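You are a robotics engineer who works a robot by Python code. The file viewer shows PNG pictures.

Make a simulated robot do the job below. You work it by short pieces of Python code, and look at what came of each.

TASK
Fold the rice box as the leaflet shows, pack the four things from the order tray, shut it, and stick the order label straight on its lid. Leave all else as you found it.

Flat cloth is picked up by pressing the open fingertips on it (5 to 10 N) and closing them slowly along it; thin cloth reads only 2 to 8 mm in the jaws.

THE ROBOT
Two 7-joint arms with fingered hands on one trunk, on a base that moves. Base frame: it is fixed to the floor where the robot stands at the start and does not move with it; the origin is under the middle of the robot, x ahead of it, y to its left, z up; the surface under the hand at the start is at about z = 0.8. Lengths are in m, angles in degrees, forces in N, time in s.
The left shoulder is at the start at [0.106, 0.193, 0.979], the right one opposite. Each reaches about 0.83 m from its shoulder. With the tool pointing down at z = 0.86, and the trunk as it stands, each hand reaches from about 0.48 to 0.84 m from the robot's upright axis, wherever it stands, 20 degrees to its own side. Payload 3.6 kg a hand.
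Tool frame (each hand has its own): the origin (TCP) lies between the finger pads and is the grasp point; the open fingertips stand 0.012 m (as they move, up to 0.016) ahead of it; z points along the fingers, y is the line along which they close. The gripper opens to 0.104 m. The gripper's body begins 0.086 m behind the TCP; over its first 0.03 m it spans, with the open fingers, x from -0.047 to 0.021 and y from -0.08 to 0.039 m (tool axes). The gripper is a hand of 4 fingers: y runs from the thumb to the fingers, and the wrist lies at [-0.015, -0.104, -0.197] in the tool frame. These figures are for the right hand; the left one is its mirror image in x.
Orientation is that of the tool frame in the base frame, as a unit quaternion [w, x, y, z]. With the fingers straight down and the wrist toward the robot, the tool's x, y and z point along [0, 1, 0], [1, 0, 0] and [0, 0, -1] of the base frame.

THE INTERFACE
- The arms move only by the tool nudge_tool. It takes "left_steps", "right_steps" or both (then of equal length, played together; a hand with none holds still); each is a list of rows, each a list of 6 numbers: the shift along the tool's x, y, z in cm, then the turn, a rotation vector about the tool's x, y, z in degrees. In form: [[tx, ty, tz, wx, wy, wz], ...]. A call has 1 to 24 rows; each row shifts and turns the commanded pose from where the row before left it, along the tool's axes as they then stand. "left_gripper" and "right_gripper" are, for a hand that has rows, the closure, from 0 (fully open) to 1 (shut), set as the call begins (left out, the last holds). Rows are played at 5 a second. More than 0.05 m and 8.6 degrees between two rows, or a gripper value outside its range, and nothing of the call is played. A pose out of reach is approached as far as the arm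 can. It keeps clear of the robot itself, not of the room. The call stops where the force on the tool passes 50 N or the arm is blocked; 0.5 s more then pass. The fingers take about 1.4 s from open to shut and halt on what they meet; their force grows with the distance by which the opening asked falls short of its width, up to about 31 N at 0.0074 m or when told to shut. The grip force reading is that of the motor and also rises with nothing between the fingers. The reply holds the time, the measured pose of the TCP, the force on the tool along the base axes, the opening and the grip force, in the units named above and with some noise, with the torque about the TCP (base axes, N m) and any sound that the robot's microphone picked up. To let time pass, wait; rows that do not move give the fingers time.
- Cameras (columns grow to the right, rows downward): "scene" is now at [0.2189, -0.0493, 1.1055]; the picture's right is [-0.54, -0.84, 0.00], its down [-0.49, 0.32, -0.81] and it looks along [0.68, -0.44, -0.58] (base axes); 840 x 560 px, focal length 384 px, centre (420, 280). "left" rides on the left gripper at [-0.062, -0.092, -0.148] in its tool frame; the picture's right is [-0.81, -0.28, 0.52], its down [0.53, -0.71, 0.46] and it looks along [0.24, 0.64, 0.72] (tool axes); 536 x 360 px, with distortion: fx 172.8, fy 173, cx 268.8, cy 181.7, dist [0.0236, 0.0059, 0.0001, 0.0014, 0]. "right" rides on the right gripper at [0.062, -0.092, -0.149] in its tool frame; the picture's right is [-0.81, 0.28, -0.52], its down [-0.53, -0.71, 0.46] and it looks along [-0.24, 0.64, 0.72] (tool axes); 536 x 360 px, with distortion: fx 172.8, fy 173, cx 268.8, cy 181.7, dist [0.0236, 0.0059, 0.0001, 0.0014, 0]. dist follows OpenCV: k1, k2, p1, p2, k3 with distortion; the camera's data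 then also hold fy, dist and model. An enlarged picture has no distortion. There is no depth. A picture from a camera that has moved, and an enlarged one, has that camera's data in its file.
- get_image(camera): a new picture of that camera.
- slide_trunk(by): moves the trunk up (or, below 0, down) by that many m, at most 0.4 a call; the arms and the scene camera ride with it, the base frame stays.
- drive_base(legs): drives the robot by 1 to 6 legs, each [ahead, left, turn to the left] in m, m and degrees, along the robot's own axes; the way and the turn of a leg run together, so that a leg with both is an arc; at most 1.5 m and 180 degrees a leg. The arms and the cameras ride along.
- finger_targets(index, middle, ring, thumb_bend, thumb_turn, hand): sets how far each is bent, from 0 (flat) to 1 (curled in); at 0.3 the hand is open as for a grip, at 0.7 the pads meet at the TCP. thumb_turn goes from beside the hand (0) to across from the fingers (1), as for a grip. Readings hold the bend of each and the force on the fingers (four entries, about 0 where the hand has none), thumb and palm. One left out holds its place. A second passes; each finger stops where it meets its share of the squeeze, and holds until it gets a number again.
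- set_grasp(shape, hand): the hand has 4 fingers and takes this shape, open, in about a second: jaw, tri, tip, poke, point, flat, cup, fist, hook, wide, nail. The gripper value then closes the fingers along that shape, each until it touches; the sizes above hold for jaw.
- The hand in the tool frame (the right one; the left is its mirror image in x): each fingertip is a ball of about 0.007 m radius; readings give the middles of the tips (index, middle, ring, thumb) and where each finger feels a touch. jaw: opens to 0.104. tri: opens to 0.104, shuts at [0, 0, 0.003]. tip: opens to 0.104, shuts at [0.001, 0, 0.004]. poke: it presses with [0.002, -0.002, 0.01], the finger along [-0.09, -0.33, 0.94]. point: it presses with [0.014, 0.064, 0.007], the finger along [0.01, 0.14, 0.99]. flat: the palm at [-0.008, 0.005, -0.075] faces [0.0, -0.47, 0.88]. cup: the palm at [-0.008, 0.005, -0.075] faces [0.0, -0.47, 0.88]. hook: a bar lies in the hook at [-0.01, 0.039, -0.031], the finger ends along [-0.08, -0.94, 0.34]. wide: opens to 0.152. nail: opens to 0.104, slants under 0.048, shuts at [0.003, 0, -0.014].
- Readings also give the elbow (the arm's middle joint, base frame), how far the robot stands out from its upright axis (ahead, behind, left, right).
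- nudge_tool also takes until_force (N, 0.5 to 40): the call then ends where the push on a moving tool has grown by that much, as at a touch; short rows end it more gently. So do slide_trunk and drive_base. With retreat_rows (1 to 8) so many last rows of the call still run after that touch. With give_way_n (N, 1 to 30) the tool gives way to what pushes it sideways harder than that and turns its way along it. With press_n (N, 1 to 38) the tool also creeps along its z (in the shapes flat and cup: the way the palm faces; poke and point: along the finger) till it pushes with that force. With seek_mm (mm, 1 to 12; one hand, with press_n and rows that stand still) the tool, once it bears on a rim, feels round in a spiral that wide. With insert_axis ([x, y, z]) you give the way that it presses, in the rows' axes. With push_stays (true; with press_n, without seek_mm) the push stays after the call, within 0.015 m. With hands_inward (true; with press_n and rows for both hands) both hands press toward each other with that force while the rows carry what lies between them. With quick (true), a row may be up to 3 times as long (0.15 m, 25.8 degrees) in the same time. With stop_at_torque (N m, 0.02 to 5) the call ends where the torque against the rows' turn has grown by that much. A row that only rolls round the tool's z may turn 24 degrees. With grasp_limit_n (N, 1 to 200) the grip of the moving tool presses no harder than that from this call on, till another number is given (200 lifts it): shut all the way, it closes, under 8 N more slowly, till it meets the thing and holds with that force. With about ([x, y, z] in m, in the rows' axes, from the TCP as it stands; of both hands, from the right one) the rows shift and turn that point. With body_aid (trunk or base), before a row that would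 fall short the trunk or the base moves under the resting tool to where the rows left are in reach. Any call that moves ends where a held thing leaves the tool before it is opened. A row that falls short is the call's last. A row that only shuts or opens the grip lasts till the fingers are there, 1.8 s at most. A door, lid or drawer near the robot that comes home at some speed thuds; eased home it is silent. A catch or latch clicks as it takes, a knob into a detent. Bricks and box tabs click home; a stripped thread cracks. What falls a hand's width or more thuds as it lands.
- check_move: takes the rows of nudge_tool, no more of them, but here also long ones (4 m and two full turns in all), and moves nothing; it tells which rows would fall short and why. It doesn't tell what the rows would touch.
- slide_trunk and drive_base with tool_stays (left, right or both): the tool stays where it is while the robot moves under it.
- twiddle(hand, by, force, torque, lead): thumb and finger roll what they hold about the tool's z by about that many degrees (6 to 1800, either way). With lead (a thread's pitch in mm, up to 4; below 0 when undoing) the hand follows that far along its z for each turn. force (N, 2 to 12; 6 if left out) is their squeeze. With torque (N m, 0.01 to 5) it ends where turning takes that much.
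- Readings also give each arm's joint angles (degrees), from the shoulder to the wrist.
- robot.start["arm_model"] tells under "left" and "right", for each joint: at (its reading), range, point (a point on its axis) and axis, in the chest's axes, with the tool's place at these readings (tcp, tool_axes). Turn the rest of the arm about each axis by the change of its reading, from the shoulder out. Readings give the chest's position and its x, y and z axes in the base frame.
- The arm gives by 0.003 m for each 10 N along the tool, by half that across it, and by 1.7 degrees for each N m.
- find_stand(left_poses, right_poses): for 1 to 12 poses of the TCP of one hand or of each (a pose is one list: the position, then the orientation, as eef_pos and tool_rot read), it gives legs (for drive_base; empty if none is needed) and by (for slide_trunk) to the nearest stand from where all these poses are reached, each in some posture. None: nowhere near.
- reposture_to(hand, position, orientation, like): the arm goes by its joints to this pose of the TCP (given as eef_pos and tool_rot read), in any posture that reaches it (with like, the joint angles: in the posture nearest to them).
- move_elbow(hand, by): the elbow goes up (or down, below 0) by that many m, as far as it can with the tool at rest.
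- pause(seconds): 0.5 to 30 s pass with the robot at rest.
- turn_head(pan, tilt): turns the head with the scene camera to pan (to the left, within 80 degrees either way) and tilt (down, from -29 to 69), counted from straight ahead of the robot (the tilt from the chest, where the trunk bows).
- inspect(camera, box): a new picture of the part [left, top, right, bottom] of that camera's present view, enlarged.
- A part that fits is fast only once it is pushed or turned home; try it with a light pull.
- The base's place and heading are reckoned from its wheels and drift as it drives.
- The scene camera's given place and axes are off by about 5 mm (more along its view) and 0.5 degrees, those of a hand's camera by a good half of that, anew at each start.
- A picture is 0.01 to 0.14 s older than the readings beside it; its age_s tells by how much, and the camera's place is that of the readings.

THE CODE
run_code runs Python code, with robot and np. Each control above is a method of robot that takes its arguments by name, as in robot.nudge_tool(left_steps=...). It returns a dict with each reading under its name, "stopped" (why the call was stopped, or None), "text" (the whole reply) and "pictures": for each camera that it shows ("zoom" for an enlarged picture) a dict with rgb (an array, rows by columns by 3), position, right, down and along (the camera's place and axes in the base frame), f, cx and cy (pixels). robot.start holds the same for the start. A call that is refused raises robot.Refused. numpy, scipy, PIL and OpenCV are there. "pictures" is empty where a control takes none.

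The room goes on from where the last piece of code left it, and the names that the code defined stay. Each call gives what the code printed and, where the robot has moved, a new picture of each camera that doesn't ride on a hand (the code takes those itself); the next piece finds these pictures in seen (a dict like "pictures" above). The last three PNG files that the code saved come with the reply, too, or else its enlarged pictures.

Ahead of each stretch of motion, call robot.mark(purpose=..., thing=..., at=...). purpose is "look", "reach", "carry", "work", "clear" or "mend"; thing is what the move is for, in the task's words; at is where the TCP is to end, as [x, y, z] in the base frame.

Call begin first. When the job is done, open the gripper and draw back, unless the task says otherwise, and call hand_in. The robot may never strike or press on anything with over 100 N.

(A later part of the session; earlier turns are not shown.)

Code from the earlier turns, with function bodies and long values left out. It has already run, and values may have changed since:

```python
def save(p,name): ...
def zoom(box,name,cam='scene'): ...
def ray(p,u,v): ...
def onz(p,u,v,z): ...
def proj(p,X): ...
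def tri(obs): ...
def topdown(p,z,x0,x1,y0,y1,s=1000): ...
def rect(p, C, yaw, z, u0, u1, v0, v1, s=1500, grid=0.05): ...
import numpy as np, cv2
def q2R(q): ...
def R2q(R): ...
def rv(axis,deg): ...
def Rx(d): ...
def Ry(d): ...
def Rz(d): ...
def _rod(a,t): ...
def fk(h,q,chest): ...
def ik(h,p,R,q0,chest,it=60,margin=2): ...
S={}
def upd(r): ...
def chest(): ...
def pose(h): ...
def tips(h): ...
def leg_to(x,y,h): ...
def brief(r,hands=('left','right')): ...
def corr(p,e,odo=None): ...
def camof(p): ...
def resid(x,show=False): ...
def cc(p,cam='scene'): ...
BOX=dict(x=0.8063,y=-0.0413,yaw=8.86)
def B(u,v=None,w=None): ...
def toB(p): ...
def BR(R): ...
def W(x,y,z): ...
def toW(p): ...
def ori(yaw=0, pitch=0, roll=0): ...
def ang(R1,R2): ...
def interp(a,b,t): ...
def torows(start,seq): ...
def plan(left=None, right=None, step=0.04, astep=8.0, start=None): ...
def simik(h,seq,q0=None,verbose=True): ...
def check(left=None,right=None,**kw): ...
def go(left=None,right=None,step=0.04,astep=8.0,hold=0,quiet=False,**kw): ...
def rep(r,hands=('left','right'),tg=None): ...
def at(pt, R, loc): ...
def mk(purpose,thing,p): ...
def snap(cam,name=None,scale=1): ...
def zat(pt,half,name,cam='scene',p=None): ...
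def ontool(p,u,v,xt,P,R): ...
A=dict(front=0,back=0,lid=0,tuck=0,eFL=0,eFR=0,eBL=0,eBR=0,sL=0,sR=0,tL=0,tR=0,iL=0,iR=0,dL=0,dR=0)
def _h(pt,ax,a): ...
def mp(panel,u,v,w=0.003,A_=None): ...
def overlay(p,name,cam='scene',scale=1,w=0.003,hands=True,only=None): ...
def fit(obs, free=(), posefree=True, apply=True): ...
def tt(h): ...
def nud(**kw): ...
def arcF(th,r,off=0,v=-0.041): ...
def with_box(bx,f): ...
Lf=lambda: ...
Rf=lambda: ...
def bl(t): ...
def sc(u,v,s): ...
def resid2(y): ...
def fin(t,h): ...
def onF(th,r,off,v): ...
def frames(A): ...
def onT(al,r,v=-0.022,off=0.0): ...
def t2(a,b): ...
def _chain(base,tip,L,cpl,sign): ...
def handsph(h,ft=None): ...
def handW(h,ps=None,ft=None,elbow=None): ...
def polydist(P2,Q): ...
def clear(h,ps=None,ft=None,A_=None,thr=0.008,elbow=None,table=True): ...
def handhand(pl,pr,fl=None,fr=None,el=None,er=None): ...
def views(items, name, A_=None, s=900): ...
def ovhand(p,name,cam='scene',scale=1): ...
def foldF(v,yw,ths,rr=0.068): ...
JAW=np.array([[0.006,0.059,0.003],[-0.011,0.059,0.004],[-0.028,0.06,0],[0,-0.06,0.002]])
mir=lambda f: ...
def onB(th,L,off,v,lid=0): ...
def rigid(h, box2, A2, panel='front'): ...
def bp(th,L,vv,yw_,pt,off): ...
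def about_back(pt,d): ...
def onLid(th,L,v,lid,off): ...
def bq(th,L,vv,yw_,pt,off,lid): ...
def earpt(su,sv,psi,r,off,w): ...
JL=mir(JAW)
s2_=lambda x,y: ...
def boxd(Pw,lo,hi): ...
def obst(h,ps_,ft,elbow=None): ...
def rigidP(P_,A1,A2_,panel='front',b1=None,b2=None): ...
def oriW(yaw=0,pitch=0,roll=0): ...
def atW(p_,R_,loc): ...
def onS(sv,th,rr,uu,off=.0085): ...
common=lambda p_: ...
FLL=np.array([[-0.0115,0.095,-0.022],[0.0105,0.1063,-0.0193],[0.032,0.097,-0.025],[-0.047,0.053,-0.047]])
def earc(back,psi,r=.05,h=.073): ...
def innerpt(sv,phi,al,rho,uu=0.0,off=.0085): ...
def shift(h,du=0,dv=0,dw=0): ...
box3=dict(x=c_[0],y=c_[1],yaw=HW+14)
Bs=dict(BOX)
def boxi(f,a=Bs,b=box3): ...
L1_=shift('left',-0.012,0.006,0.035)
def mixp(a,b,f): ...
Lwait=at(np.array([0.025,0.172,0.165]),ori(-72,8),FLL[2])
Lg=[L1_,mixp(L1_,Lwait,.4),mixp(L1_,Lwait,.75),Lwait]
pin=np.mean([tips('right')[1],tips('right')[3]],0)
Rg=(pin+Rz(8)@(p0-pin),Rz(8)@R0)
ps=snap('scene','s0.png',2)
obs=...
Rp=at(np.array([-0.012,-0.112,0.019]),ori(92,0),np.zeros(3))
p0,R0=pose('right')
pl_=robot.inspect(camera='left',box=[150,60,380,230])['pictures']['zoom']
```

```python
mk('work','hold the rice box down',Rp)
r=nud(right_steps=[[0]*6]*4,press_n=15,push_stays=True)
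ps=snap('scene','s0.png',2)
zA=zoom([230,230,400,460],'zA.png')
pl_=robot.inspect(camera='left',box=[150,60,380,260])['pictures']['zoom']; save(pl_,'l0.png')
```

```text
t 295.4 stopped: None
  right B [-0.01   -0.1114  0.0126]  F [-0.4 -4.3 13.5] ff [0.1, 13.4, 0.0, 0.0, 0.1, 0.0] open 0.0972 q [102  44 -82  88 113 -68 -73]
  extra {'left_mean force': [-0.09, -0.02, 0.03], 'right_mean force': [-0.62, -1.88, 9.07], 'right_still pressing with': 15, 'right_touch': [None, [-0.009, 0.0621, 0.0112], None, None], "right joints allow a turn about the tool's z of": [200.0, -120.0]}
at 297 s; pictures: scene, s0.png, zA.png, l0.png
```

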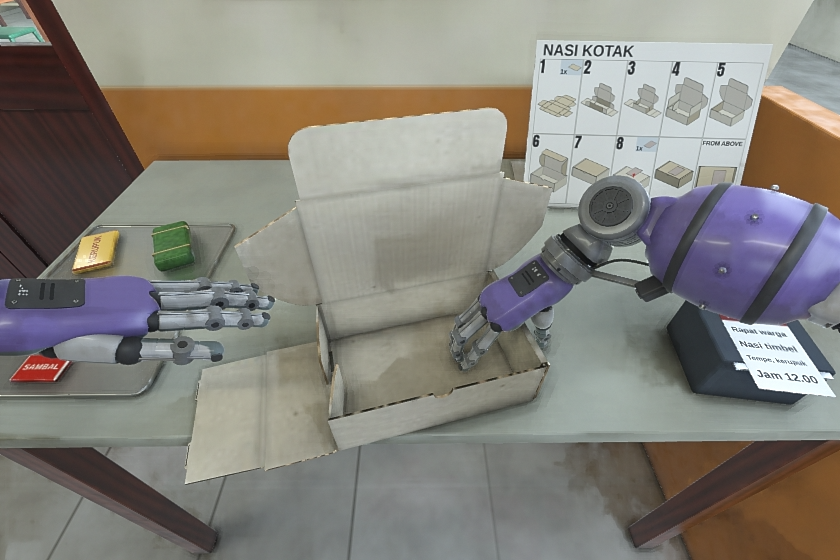

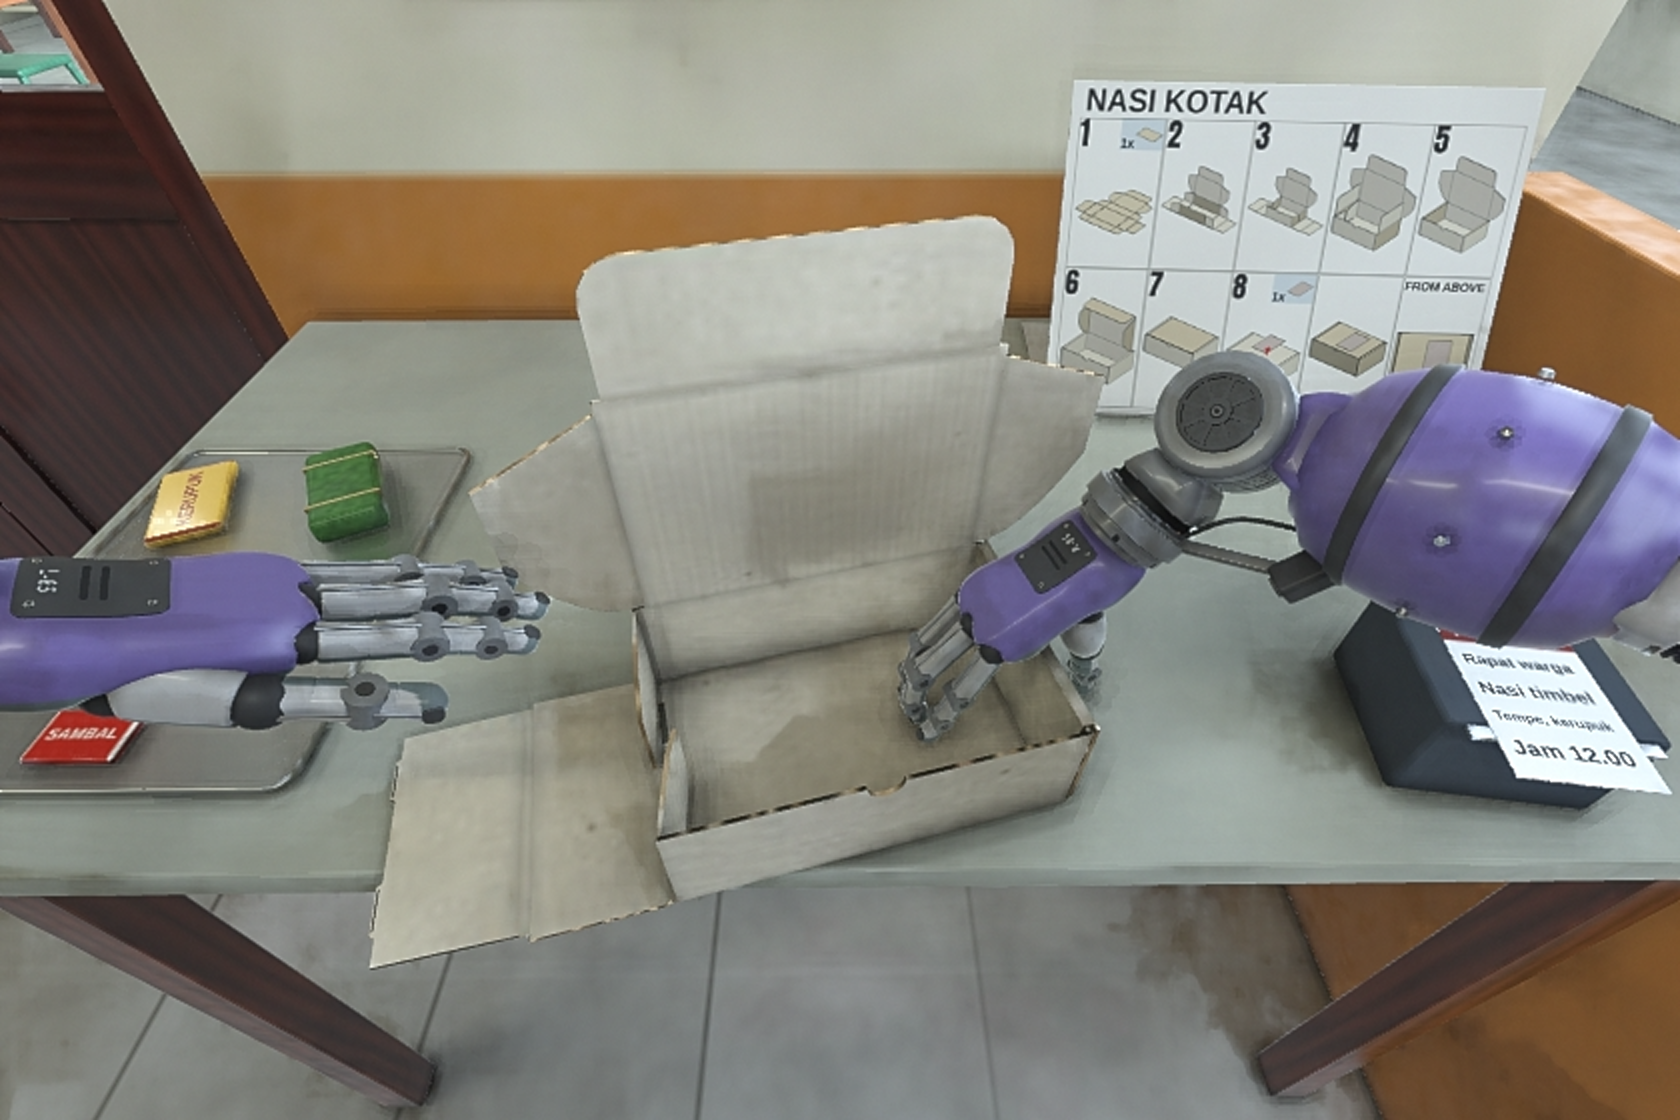

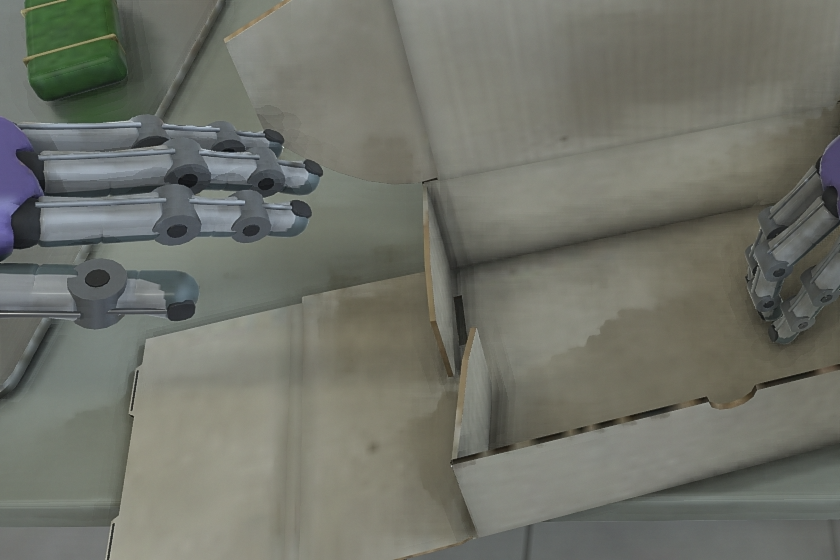

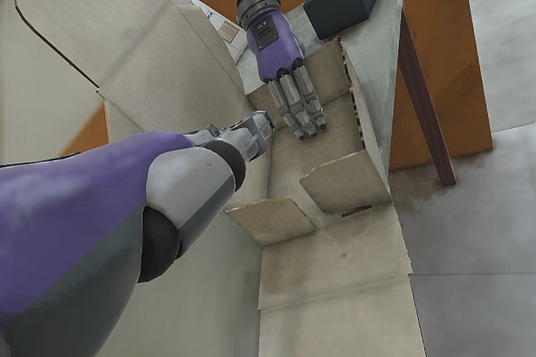

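```python
obs=[(zA,'scene',('iL',0.0732,0.2843),(146,339)),(zA,'scene',('sL',0.0805,0.2015),(303,297)),(zA,'scene',('front',-0.157,0.12,0.0015),(452,462)),(zA,'scene',('back',0.157,0.12,0.0015),(423,182)),(zA,'scene',('base',0.0585,0.117),(458,296)),
(zA,'scene',('eBL',0.139,0.195,0.0015),(433,321)),(zA,'scene',('eBL',0.082,0.193,0.0015),(451,375)),(zA,'scene',('eFL',-0.139,0.195,0.0015),(475,329)),(zA,'scene',('dL',0.281,0.1813),(225,40)),
(ps,'scene',('iL',-0.0732,0.2843),s2_(370,966)),(ps,'scene',('sL',-0.0805,0.2015),s2_(529,940)),(ps,'scene',('sR',-0.0805,-0.2015,0.0015),s2_(1098,729)),(ps,'scene',('sR',-0.0805,-0.123,0.0015),s2_(1071,797)),(ps,'scene',('lid',0.311,0.113),s2_(592,402)),(ps,'scene',('lid',0.311,-0.113),s2_(1006,345))]
fit(obs,free=('back','front','eFL','eBL','lid','dL'))
overlay(zA,'zAo.png')
print(np.round([toB(t) for t in tips('left')],4))
```

```text
fit [ 0.6404  0.0113 -9.7319] {'back': np.float64(90.5), 'front': np.float64(88.5), 'eFL': np.float64(101.3), 'eBL': np.float64(86.1), 'lid': np.float64(-1.0), 'dL': np.float64(15.4)} res mm [0.4 1.1 0.7 0.6 0.8 0.5 1.2 1.3 0.3 1.2 1.5 0.4 2.2 1.3 1. ]
[[-0.0082  0.1625  0.1635]
 [ 0.0176  0.1586  0.1595]
 [ 0.0359  0.1728  0.1637]
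 [-0.0474  0.1944  0.1815]]
at 297 s; pictures: zAo.png
```

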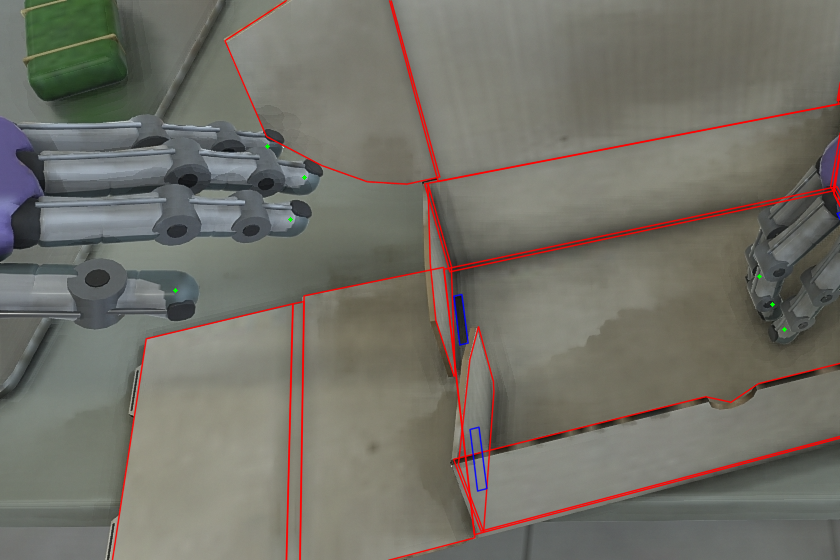

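```python
Lp=[at(np.array(p_),ori(y_,8),FLL[2]) for p_,y_ in [((0.055,0.166,0.162),-70),((0.106,0.166,0.160),-66)]]
Lb=at(np.array([0.0,0.16,0.14]),ori(-82,0),FLL[2])
print(clear('left',Lp[-1],FLL,dict(A,dL=-14,lid=-12),thr=.01))
mk('mend','left dust flap, pushed back out of the way',Lp[-1])
r=go(left=Lp+[Lp[-1]],step=0.02)
z1=zoom([200,160,400,360],'z1.png')
mk('reach','front left ear of the rice box',Lb)
r=go(left=[Lp[0],Lb],step=0.04)
r=robot.set_grasp(shape='jaw',hand='left'); rep(r,['left'])
ps=snap('scene','s0.png',2); A['dL']=0; overlay(ps,'o0.png','scene',2)
```

```text
ringtip-dL:-6 ring-dL:3 middletip-dL:3
t 299.5 stopped: None
  left B [0.0398 0.2368 0.123 ] err 0.0016 0.3 F [-2.4 -0.4 -0.4] ff [0.1, 0.1, 1.3, 0.0, 0.0, 0.1] open 0.0002 q [ 76  86 -46 125  98 -46 -18]
  extra {'left_touch': [None, None, [0.0373, 0.1052, -0.0215], None], 'right_still pressing with': 15, 'right_touch': [None, [-0.0079, 0.064, 0.0103], None, None], "left joints allow a turn about the tool's z of": [180.0, -150.0]}
t 301.0 stopped: None
  left B [-0.0448  0.2515  0.1168] err 0.0018 0.2 F [-0.1  0.3  0.1] ff [0.0, 0.0, 0.0, 0.0, 0.0, 0.0] open 0.0002 q [ 73  93 -45 134 107 -53 -30]
  extra {'right_still pressing with': 15, 'right_touch': [None, [-0.0072, 0.0634, 0.0108], None, None], "left joints allow a turn about the tool's z of": [190.0, -20.0]}
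t 301.9 stopped: None
  left B [-0.0445  0.2517  0.1167]  F [-0.1 -0.1  0.3] ff [0.0, 0.1, 0.0, 0.0, 0.0, 0.0] open 0.0992 q [ 73  93 -45 134 107 -53 -30]
  extra {'right_still pressing with': 15, 'right_touch': [None, [-0.0075, 0.0632, 0.0105], None, None]}
at 302 s; pictures: scene, z1.png, s0.png, o0.png
```

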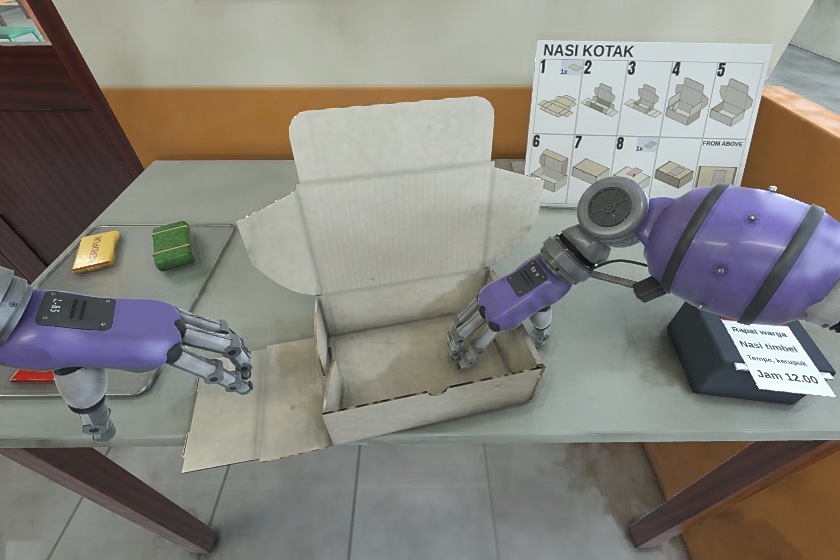

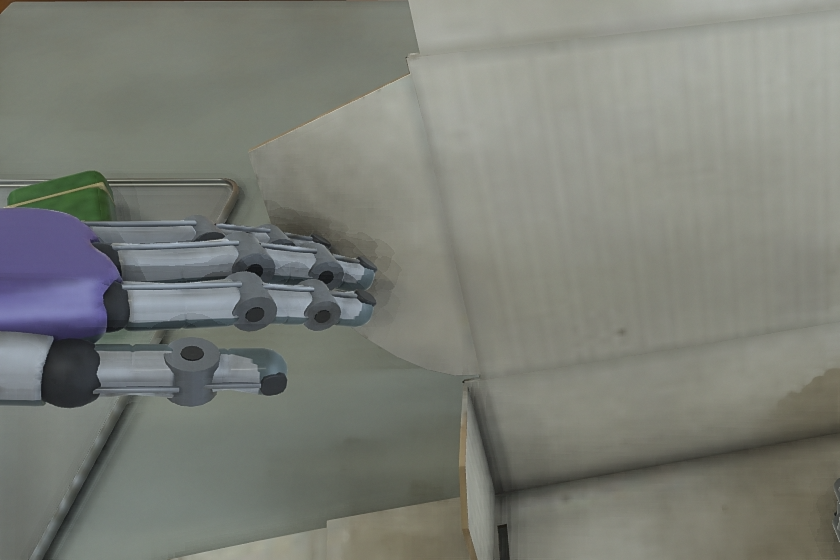

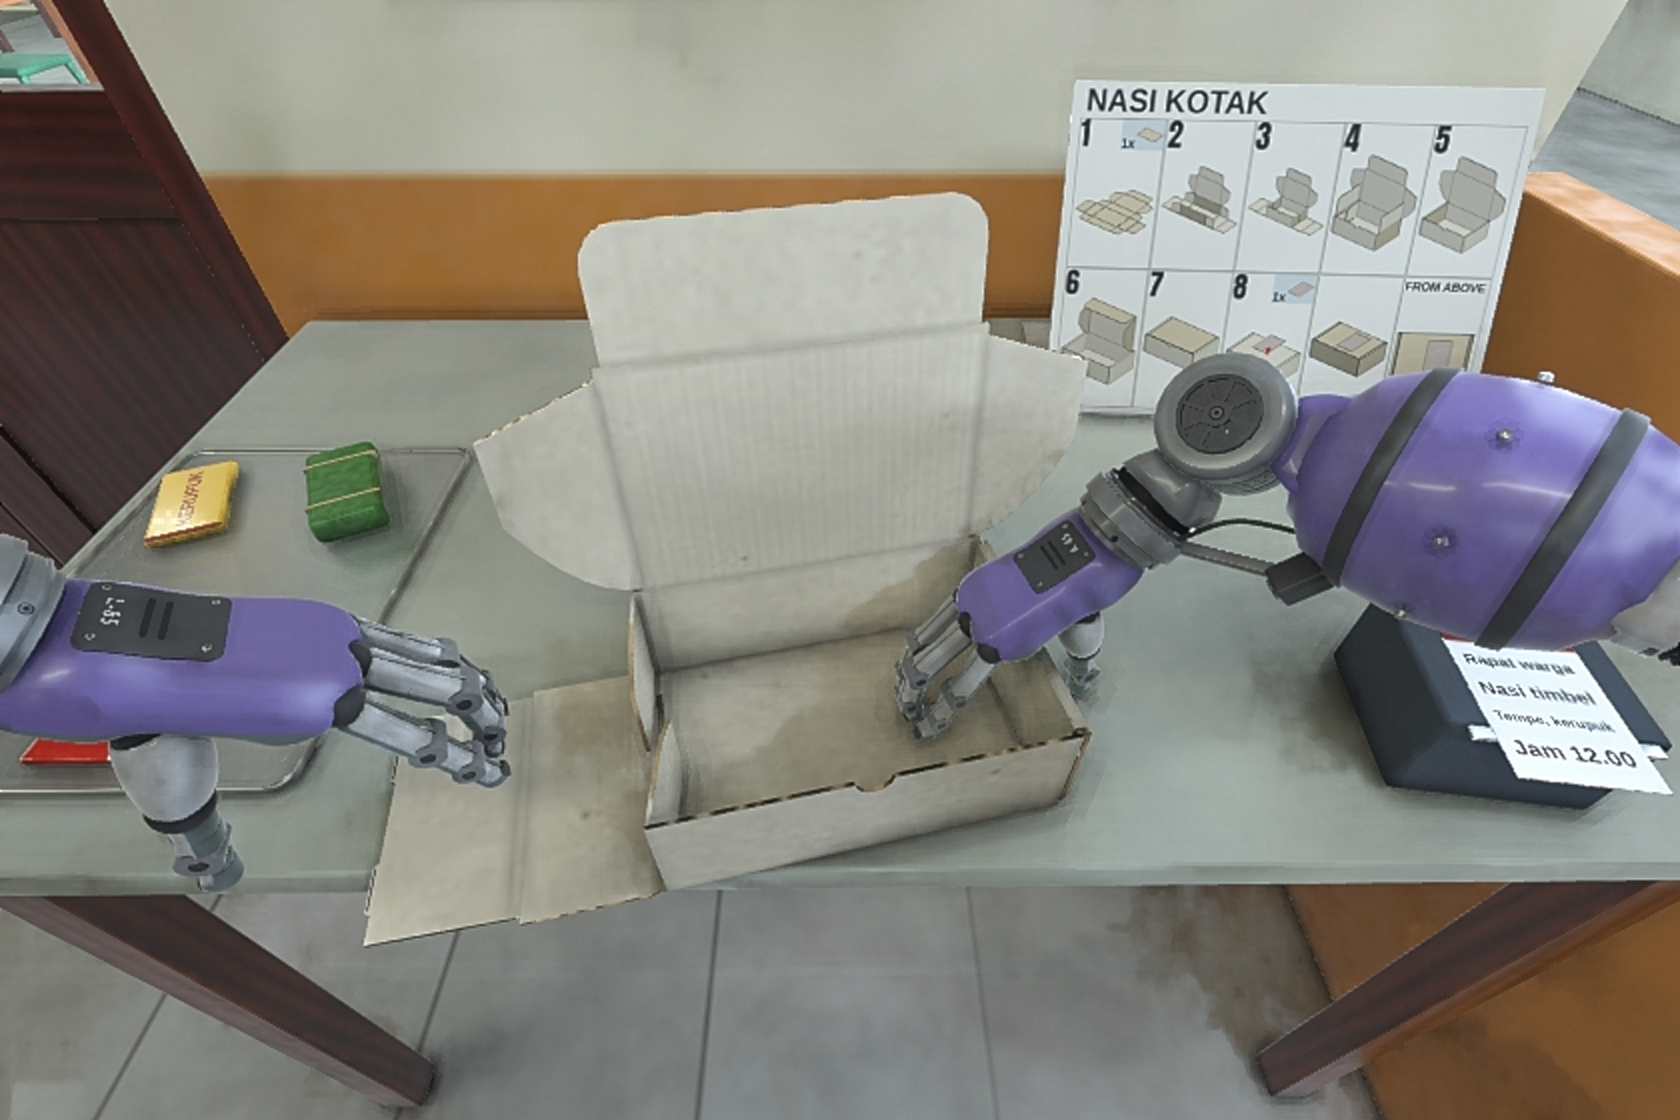

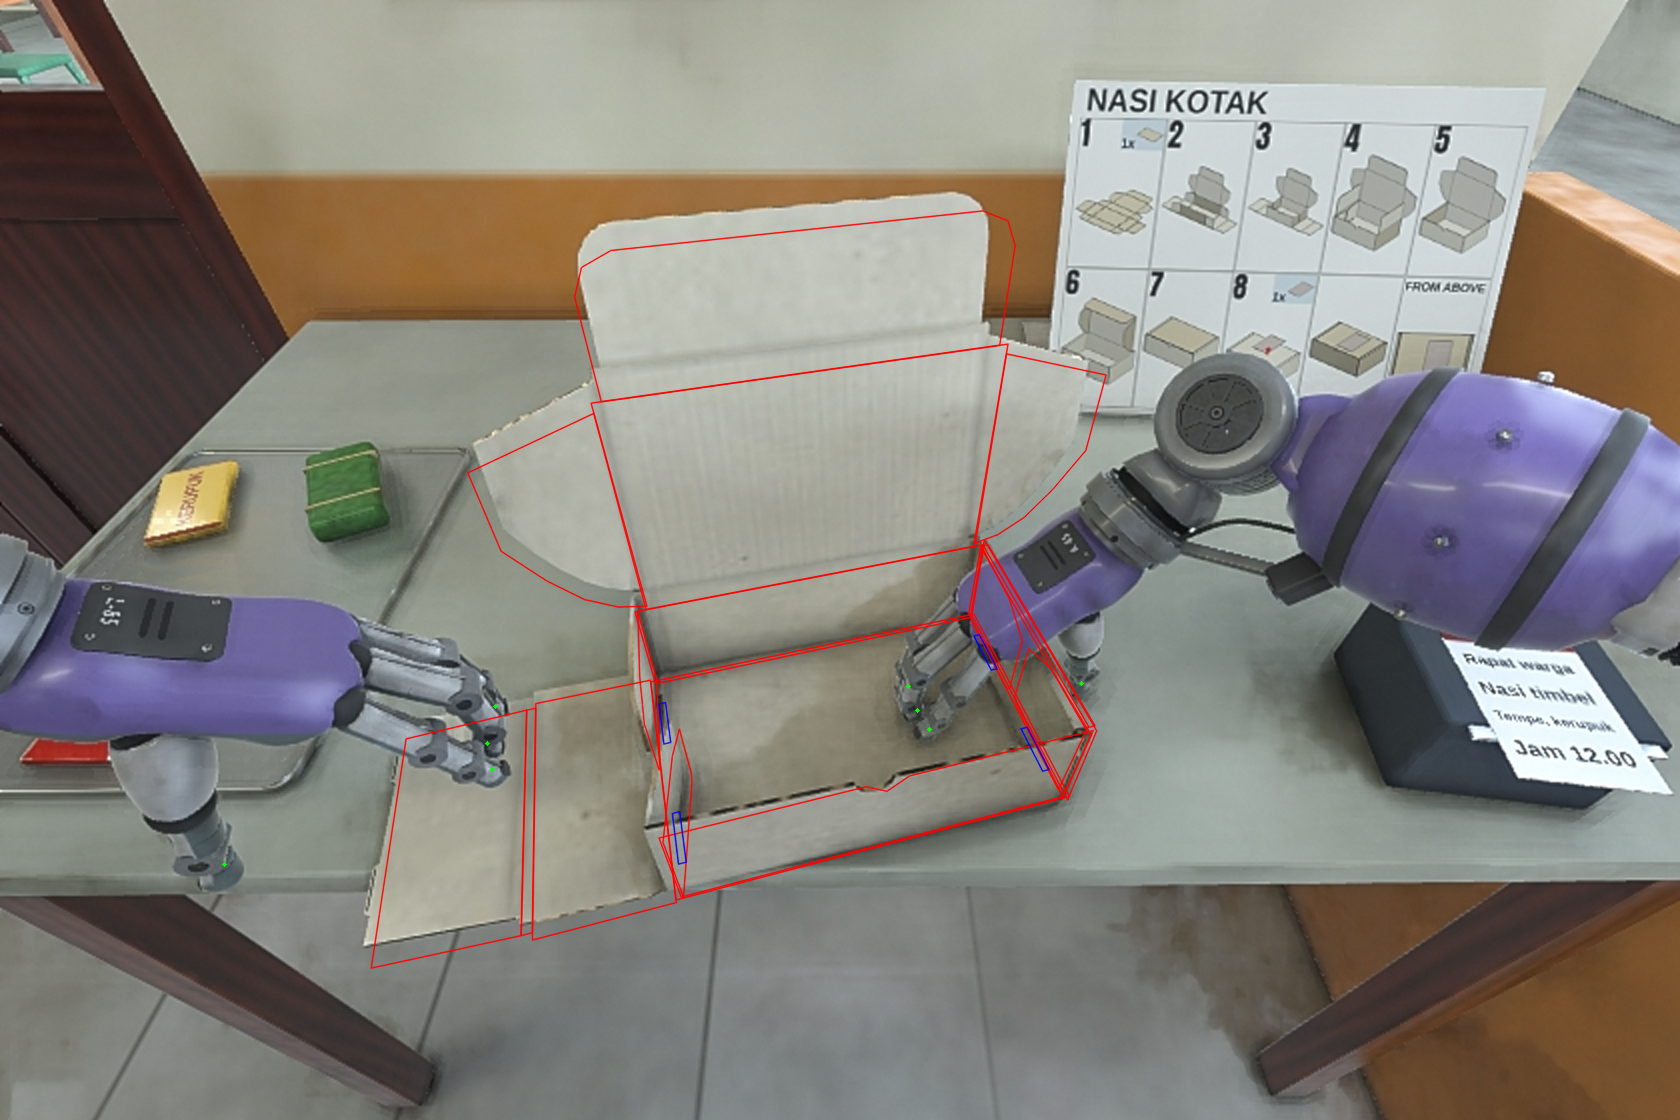

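```python
pl_=snap('left','l0.png',2)
zA=zoom([215,170,415,370],'zA.png')
```

```text
at 305 s; pictures: l0.png, zA.png
```

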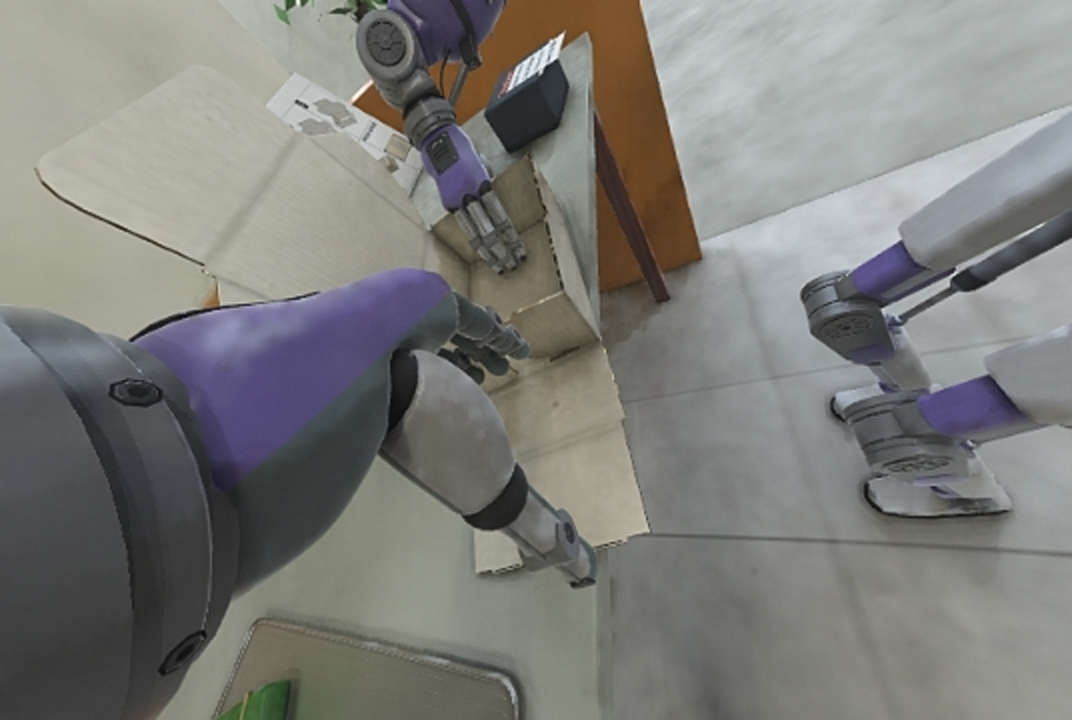

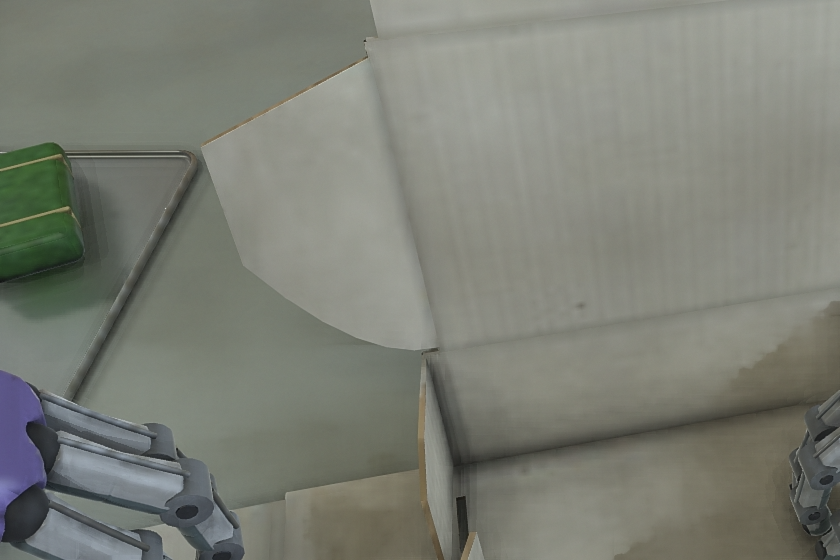

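```python
obs=[(zA,'scene',('sL',0.0805,0.2015),(286,492)),(zA,'scene',('back',0.157,0.12,0.0015),(421,352)),(zA,'scene',('base',0.0585,0.117),(461,497)),(zA,'scene',('dL',0.281,0.1813),(202,148)),(zA,'scene',('dL',0.2256,0.1814),(243,264)),(zA,'scene',('lid',0.311,0.113),(366,39)),(zA,'scene',('eFL',-0.139,0.195,0.0015),(474,533)),
(ps,'scene',('iL',-0.0732,0.2843),s2_(364,944)),(ps,'scene',('sL',-0.0805,0.2015),s2_(521,923)),(ps,'scene',('sR',-0.0805,-0.2015,0.0015),s2_(1090,732)),(ps,'scene',('sR',-0.0805,-0.123,0.0015),s2_(1062,802)),(ps,'scene',('front',-0.157,0.12,0.0015),s2_(645,827)),(ps,'scene',('lid',0.311,-0.113),s2_(989,322))]
fit(obs,free=('back','front','eFL','lid','dL'))
overlay(zA,'zAo.png')
for uv in [(0.164,0.129),(0.176,0.147),(0.197,0.164),(0.2256,0.1814),(0.281,0.1813)]: print(np.round(toB(mp('dL',*uv)),4))
```

```text
fit [  0.6443   0.0137 -11.7258] {'back': np.float64(83.6), 'front': np.float64(89.3), 'eFL': np.float64(100.9), 'lid': np.float64(-1.4), 'dL': np.float64(9.1)} res mm [0.8 1.2 0.8 1.  0.7 0.8 0.9 0.6 0.5 0.8 0.6 0.5 0.6]
[-0.5715 -0.0013 -0.7135]
[-0.5763  0.0159 -0.7012]
[-0.5796  0.0323 -0.68  ]
[-0.582   0.0494 -0.6513]
[-0.5746  0.0508 -0.5964]
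at 305 s; pictures: zAo.png
```

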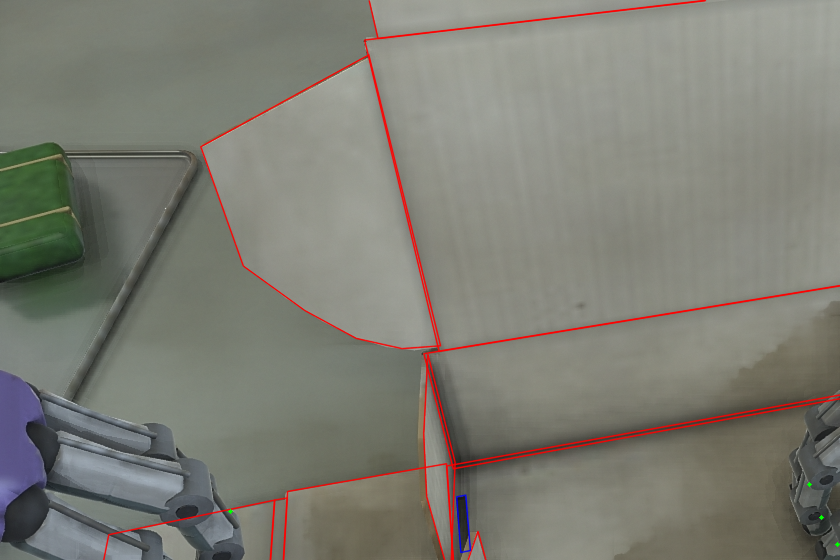

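```python
JLr=np.array([[-0.006,0.059,0.003],[0.011,0.059,0.004],[0.028,0.06,0.0],[0.0,-0.016,0.004]])
EN=[at(np.array(p_),ori(-88,0),JLr[1]) for p_ in [(-0.030,0.083,0.106),(-0.030,0.083,0.058),(-0.030,0.120,0.058),(-0.030,0.108,0.066),(-0.030,0.108,0.102)]]
for P_,e in zip(EN,(101,101,75,85,85)): print(clear('left',P_,JLr,dict(A,eFL=e),thr=.01),handhand(P_,pose('right'),JLr,JAW))
A1=dict(A,eFL=87)
UN=[at(np.array(p_),ori(y_,pi_),JLr[1]) for p_,y_,pi_ in [((-0.07,0.20,0.10),-80,12),((-0.09,0.30,0.05),-72,25),((-0.085,0.315,-0.022),-70,35),((-0.066,0.262,-0.032),-70,35)]]
for P_ in UN: print(clear('left',P_,JLr,A1,thr=.02))
LR=[];AS=[]
for th,yw,uu,rr,pi_ in [(6,-70,-.066,.139,35),(18,-72,-.062,.138,35),(31,-75,-.05,.137,35),(45,-80,-.035,.136,34),(60,-85,-.018,.136,32),(76,-89,-.005,.136,30),(90,-90,0.0,.136,29)]:
    LR.append(at(onS(1,th,rr,uu),ori(yw,pi_),JLr[1])); dl=min(th/48,1)*28; AS.append(dict(sL=th-dl*.43,tL=dl/2,iL=dl/2))
for phi,al,rho,pi_ in [(34,17,.054,29),(55,29,.054,29),(75,43,.053,29),(92,57,.053,29)]:
    LR.append(at(innerpt(1,phi,al,rho),ori(-90,pi_),JLr[1])); AS.append(dict(sL=90,tL=al,iL=phi-al))
for P_,a_ in zip(LR,AS):
    print(np.round(toB(P_[0]+P_[1]@JLr[1]),3),np.round(toB(P_[0]+P_[1]@JLr[3]),4),clear('left',P_,JLr,dict(A1,**a_),thr=.012),handhand(P_,pose('right'),JLr,JAW))
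check(left=EN+UN); 
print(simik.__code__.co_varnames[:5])
check(left=[UN[1],UN[-1]]+LR)
```

```text
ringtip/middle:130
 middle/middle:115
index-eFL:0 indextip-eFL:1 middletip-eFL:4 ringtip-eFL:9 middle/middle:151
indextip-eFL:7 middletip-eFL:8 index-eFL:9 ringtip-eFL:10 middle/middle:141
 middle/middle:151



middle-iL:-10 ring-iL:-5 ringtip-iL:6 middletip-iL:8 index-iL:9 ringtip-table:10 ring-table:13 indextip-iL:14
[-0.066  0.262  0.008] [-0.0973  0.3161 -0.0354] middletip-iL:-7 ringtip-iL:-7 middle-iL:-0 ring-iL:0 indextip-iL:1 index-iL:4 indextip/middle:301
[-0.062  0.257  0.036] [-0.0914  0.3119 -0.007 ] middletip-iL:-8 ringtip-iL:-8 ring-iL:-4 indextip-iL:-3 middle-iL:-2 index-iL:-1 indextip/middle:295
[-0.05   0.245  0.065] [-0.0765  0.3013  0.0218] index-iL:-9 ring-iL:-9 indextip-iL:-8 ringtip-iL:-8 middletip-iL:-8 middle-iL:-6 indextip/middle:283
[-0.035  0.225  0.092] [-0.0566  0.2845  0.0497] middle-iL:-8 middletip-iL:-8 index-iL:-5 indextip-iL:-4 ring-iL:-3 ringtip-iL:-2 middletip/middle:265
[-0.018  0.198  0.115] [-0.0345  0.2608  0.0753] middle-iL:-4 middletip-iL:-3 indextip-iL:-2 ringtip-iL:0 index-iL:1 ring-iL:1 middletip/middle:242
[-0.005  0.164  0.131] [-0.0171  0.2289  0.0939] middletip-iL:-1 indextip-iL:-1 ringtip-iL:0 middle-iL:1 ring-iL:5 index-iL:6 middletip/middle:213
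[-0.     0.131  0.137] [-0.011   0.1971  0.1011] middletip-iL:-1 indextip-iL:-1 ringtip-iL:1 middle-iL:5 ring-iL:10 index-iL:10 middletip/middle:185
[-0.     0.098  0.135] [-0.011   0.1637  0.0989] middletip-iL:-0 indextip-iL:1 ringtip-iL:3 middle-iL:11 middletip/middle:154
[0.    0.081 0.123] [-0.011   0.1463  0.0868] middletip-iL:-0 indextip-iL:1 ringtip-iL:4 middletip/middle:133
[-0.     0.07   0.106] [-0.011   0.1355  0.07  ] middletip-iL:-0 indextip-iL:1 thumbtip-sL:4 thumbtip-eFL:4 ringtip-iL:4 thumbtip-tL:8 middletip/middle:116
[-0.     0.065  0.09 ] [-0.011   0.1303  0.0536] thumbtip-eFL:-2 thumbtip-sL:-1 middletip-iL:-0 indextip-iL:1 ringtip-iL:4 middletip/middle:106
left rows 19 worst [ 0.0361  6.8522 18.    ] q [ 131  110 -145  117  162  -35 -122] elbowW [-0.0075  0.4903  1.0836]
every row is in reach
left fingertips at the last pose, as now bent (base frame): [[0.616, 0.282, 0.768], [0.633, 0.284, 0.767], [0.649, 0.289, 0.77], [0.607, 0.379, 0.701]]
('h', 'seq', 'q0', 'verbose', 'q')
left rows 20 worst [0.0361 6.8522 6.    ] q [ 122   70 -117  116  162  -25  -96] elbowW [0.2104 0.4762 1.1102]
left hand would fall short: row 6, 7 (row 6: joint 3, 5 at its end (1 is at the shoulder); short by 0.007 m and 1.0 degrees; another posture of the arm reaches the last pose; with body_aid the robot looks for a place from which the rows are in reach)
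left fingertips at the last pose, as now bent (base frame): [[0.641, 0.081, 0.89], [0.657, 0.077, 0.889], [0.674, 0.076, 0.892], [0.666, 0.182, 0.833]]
at 307 s; pictures: scene
```

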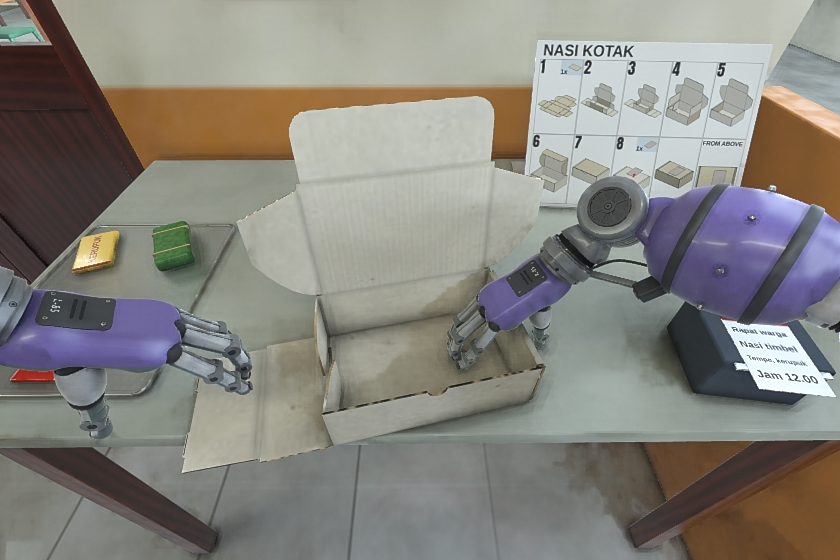

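```python
import io,contextlib
def mkpath(yw0,pi0):
    UN=[at(np.array(p_),ori(y_,pi_),JLr[1]) for p_,y_,pi_ in [((-0.07,0.20,0.10),-80,0),((-0.095,0.295,0.05),(yw0-80)/2,pi0/2),((-0.095,0.31,-0.026),yw0,pi0),((-0.064,0.262,-0.036),yw0,pi0)]]
    LR=[]
    for th,uu,rr in [(4,-.064,.139),(16,-.060,.139),(30,-.05,.139),(45,-.035,.138),(60,-.018,.137),(76,-.005,.136),(90,0.0,.136)]:
        f=min(1,th/80); LR.append(at(onS(1,th,rr,uu),ori(yw0+(-90-yw0)*f,pi0+(29-pi0)*min(1,th/55)),JLr[1]))
    return UN,LR
for yw0 in (-40,-55,-70):
    for pi0 in (10,20,30):
        UN,LR=mkpath(yw0,pi0)
        seq=plan(left=UN+LR)['left']
        out=simik('left',seq)
        if yw0==-40 and pi0==10: print(type(out),out if not isinstance(out,(list,tuple)) else len(out))
        print(yw0,pi0)
```

```text
Traceback (most recent call last):
  File "code146", line 11, in <module>
    seq=plan(left=UN+LR)['left']
        ~~~~~~~~~~~~~~~~^^^^^^^^
TypeError: tuple indices must be integers or slices, not str
at 307 s; pictures: none, as the robot has not moved
```

```python
x=plan(left=[pose('left')]); print(type(x[0]),type(x[1]), x[0].keys() if isinstance(x[0],dict) else None, x[1].keys() if isinstance(x[1],dict) else None)
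for yw0 in (-40,-55,-70):
    for pi0 in (10,20,30):
        UN,LR=mkpath(yw0,pi0)
        print(yw0,pi0,end=' ')
        buf=io.StringIO()
        with contextlib.redirect_stdout(buf): check(left=UN)
        print(buf.getvalue().split('left fingertips')[0].replace('\n',' ')[:260])
```

```text
<class 'dict'> <class 'dict'> dict_keys(['left']) dict_keys(['left'])
-40 10 left rows 9 worst [0.0042 0.8588 2.    ] q [  74  100 -105  142  146   26  -85] elbowW [0.0586 0.5042 1.136 ] every row is in reach 
-40 20 left rows 9 worst [0.005  0.7977 6.    ] q [ 109  101 -145  136  111   26  -60] elbowW [0.0313 0.5012 1.1093] left hand would fall short: row 8, 9 (row 8: joint 3 at its end (1 is at the shoulder); short by 0.027 m and 0.0 degrees; another posture of the arm r
-40 30 left rows 11 worst [ 0.0464  8.109  10.    ] q [ 126  122 -145  135  162   -4 -115] elbowW [-0.0675  0.4663  1.0875] left hand would fall short: row 9, 10, 11 (row 9: joint 3 at its end (1 is at the shoulder); short by 0.022 m and 6.0 degrees; another posture 
-55 10 left rows 9 worst [0.     0.0088 8.    ] q [  77  102 -102  134  143    4  -88] elbowW [0.0509 0.5032 1.1435] every row is in reach 
-55 20 left rows 9 worst [0.0052 1.001  8.    ] q [ 124  110 -145  128  162   -8 -117] elbowW [-0.0106  0.4906  1.0939] left hand would fall short: row 9 (row 9: joint 3, 5 at its end (1 is at the shoulder); short by 0.011 m and 0.0 degrees; another posture of the ar
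-55 30 left rows 9 worst [0.0322 5.588  8.    ] q [ 128  116 -145  126  162  -18 -118] elbowW [-0.0378  0.48    1.0856] left hand would fall short: row 7, 8, 9 (row 7: joint 3, 5 at its end (1 is at the shoulder); short by 0.011 m and 2.0 degrees; another posture of 
-70 10 left rows 9 worst [0.     0.0003 8.    ] q [  84  100 -100  125  141  -16  -92] elbowW [0.0574 0.5042 1.1342] every row is in reach 
-70 20 left rows 9 worst [0.     0.0001 8.    ] q [ 123  102 -141  118  162  -25 -119] elbowW [0.0326 0.5007 1.0988] every row is in reach 
-70 30 left rows 9 worst [0.0245 4.7837 8.    ] q [ 130  107 -145  117  162  -32 -121] elbowW [0.0074 0.4948 1.088 ] left hand would fall short: row 8, 9 (row 8: joint 1, 2, 3 at its end (1 is at the shoulder); short by 0.007 m and 0.0 degrees; another posture of the
at 311 s; pictures: scene
```

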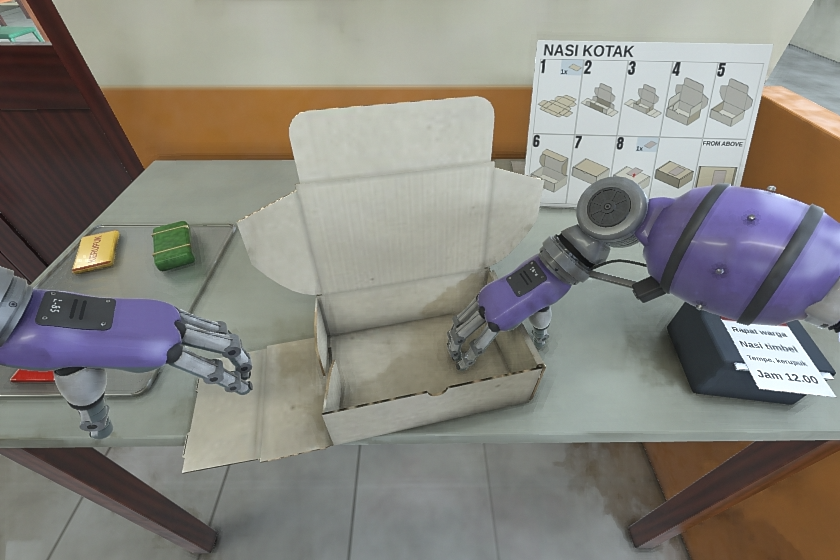

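```python
EN=[at(np.array(p_),ori(-88,0),JL[1]) for p_ in [(-0.030,0.083,0.106),(-0.030,0.083,0.058),(-0.030,0.119,0.058),(-0.030,0.119,0.058),(-0.030,0.106,0.068),(-0.030,0.106,0.102)]]
OUT=[at(np.array(p_),ori(y_,pi_),JL[1]) for p_,y_,pi_ in [((-0.06,0.20,0.10),-80,0),((-0.095,0.33,0.06),-72,0)]]
mk('mend','front left ear, drawn back to square',EN[2])
r=go(left=EN,step=0.03)
mk('reach','left side flap of the rice box',OUT[-1])
r=go(left=OUT,step=0.045)
r=robot.finger_targets(index=0.04,middle=0.04,ring=0.04,thumb_bend=0.62,hand='left'); rep(r,['left'])
print(np.round(S['left_fingertips'],4),S['left_bend'])
ps=snap('scene','s0.png',2); A['eFL']=87; overlay(ps,'o0.png','scene',2)
zA=zoom([230,270,400,470],'zA.png'); overlay(zA,'zAo.png')
```

```text
t 313.9 stopped: None
  left B [-0.043   0.1648  0.1037] err 0.0023 0.2 F [-1.  -0.1 -0.3] ff [0.0, 0.0, 0.0, 0.1, 0.0, 0.0] open 0.0966 q [ 80  69 -48 131  93 -66 -20]
  extra {'right_still pressing with': 15, 'right_touch': [None, [-0.0071, 0.0617, 0.0114], None, None], "left joints allow a turn about the tool's z of": [180.0, -30.0]}
t 316.0 stopped: None
  left B [-0.1246  0.3817  0.064 ] err 0.0014 0.4 F [ 1.   0.1 -0.3] ff [0.0, 0.1, 0.0, 0.0, 0.0, 0.0] open 0.0966 q [ 81 122 -80 134 131 -37 -75]
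  extra {'right_still pressing with': 15, 'right_touch': [None, [-0.0072, 0.0623, 0.0118], None, None], "left joints allow a turn about the tool's z of": [170.0, -30.0]}
t 317.4 stopped: None
  left B [-0.124   0.3819  0.0638]  F [-0.   0.5  0. ] ff [0.1, 0.0, 0.1, 0.1, 0.0, 0.1] open 0.0974 q [ 81 122 -80 134 131 -37 -75]
  extra {'left_mean force': [0.09, -0.32, 0.11], 'right_mean force': [1.58, 1.24, 14.69], 'right_still pressing with': 15, 'right_touch': [None, [-0.0076, 0.0612, 0.0114], None, None]}
[[-0.0106  0.0919 -0.0182]
 [ 0.0113  0.0998 -0.0125]
 [ 0.0325  0.0935 -0.019 ]
 [-0.0059 -0.021   0.0025]] [0.04, 0.05, 0.04, 0.39, 1.0]
at 320 s; pictures: scene, o0.png, zA.png, zAo.png
```

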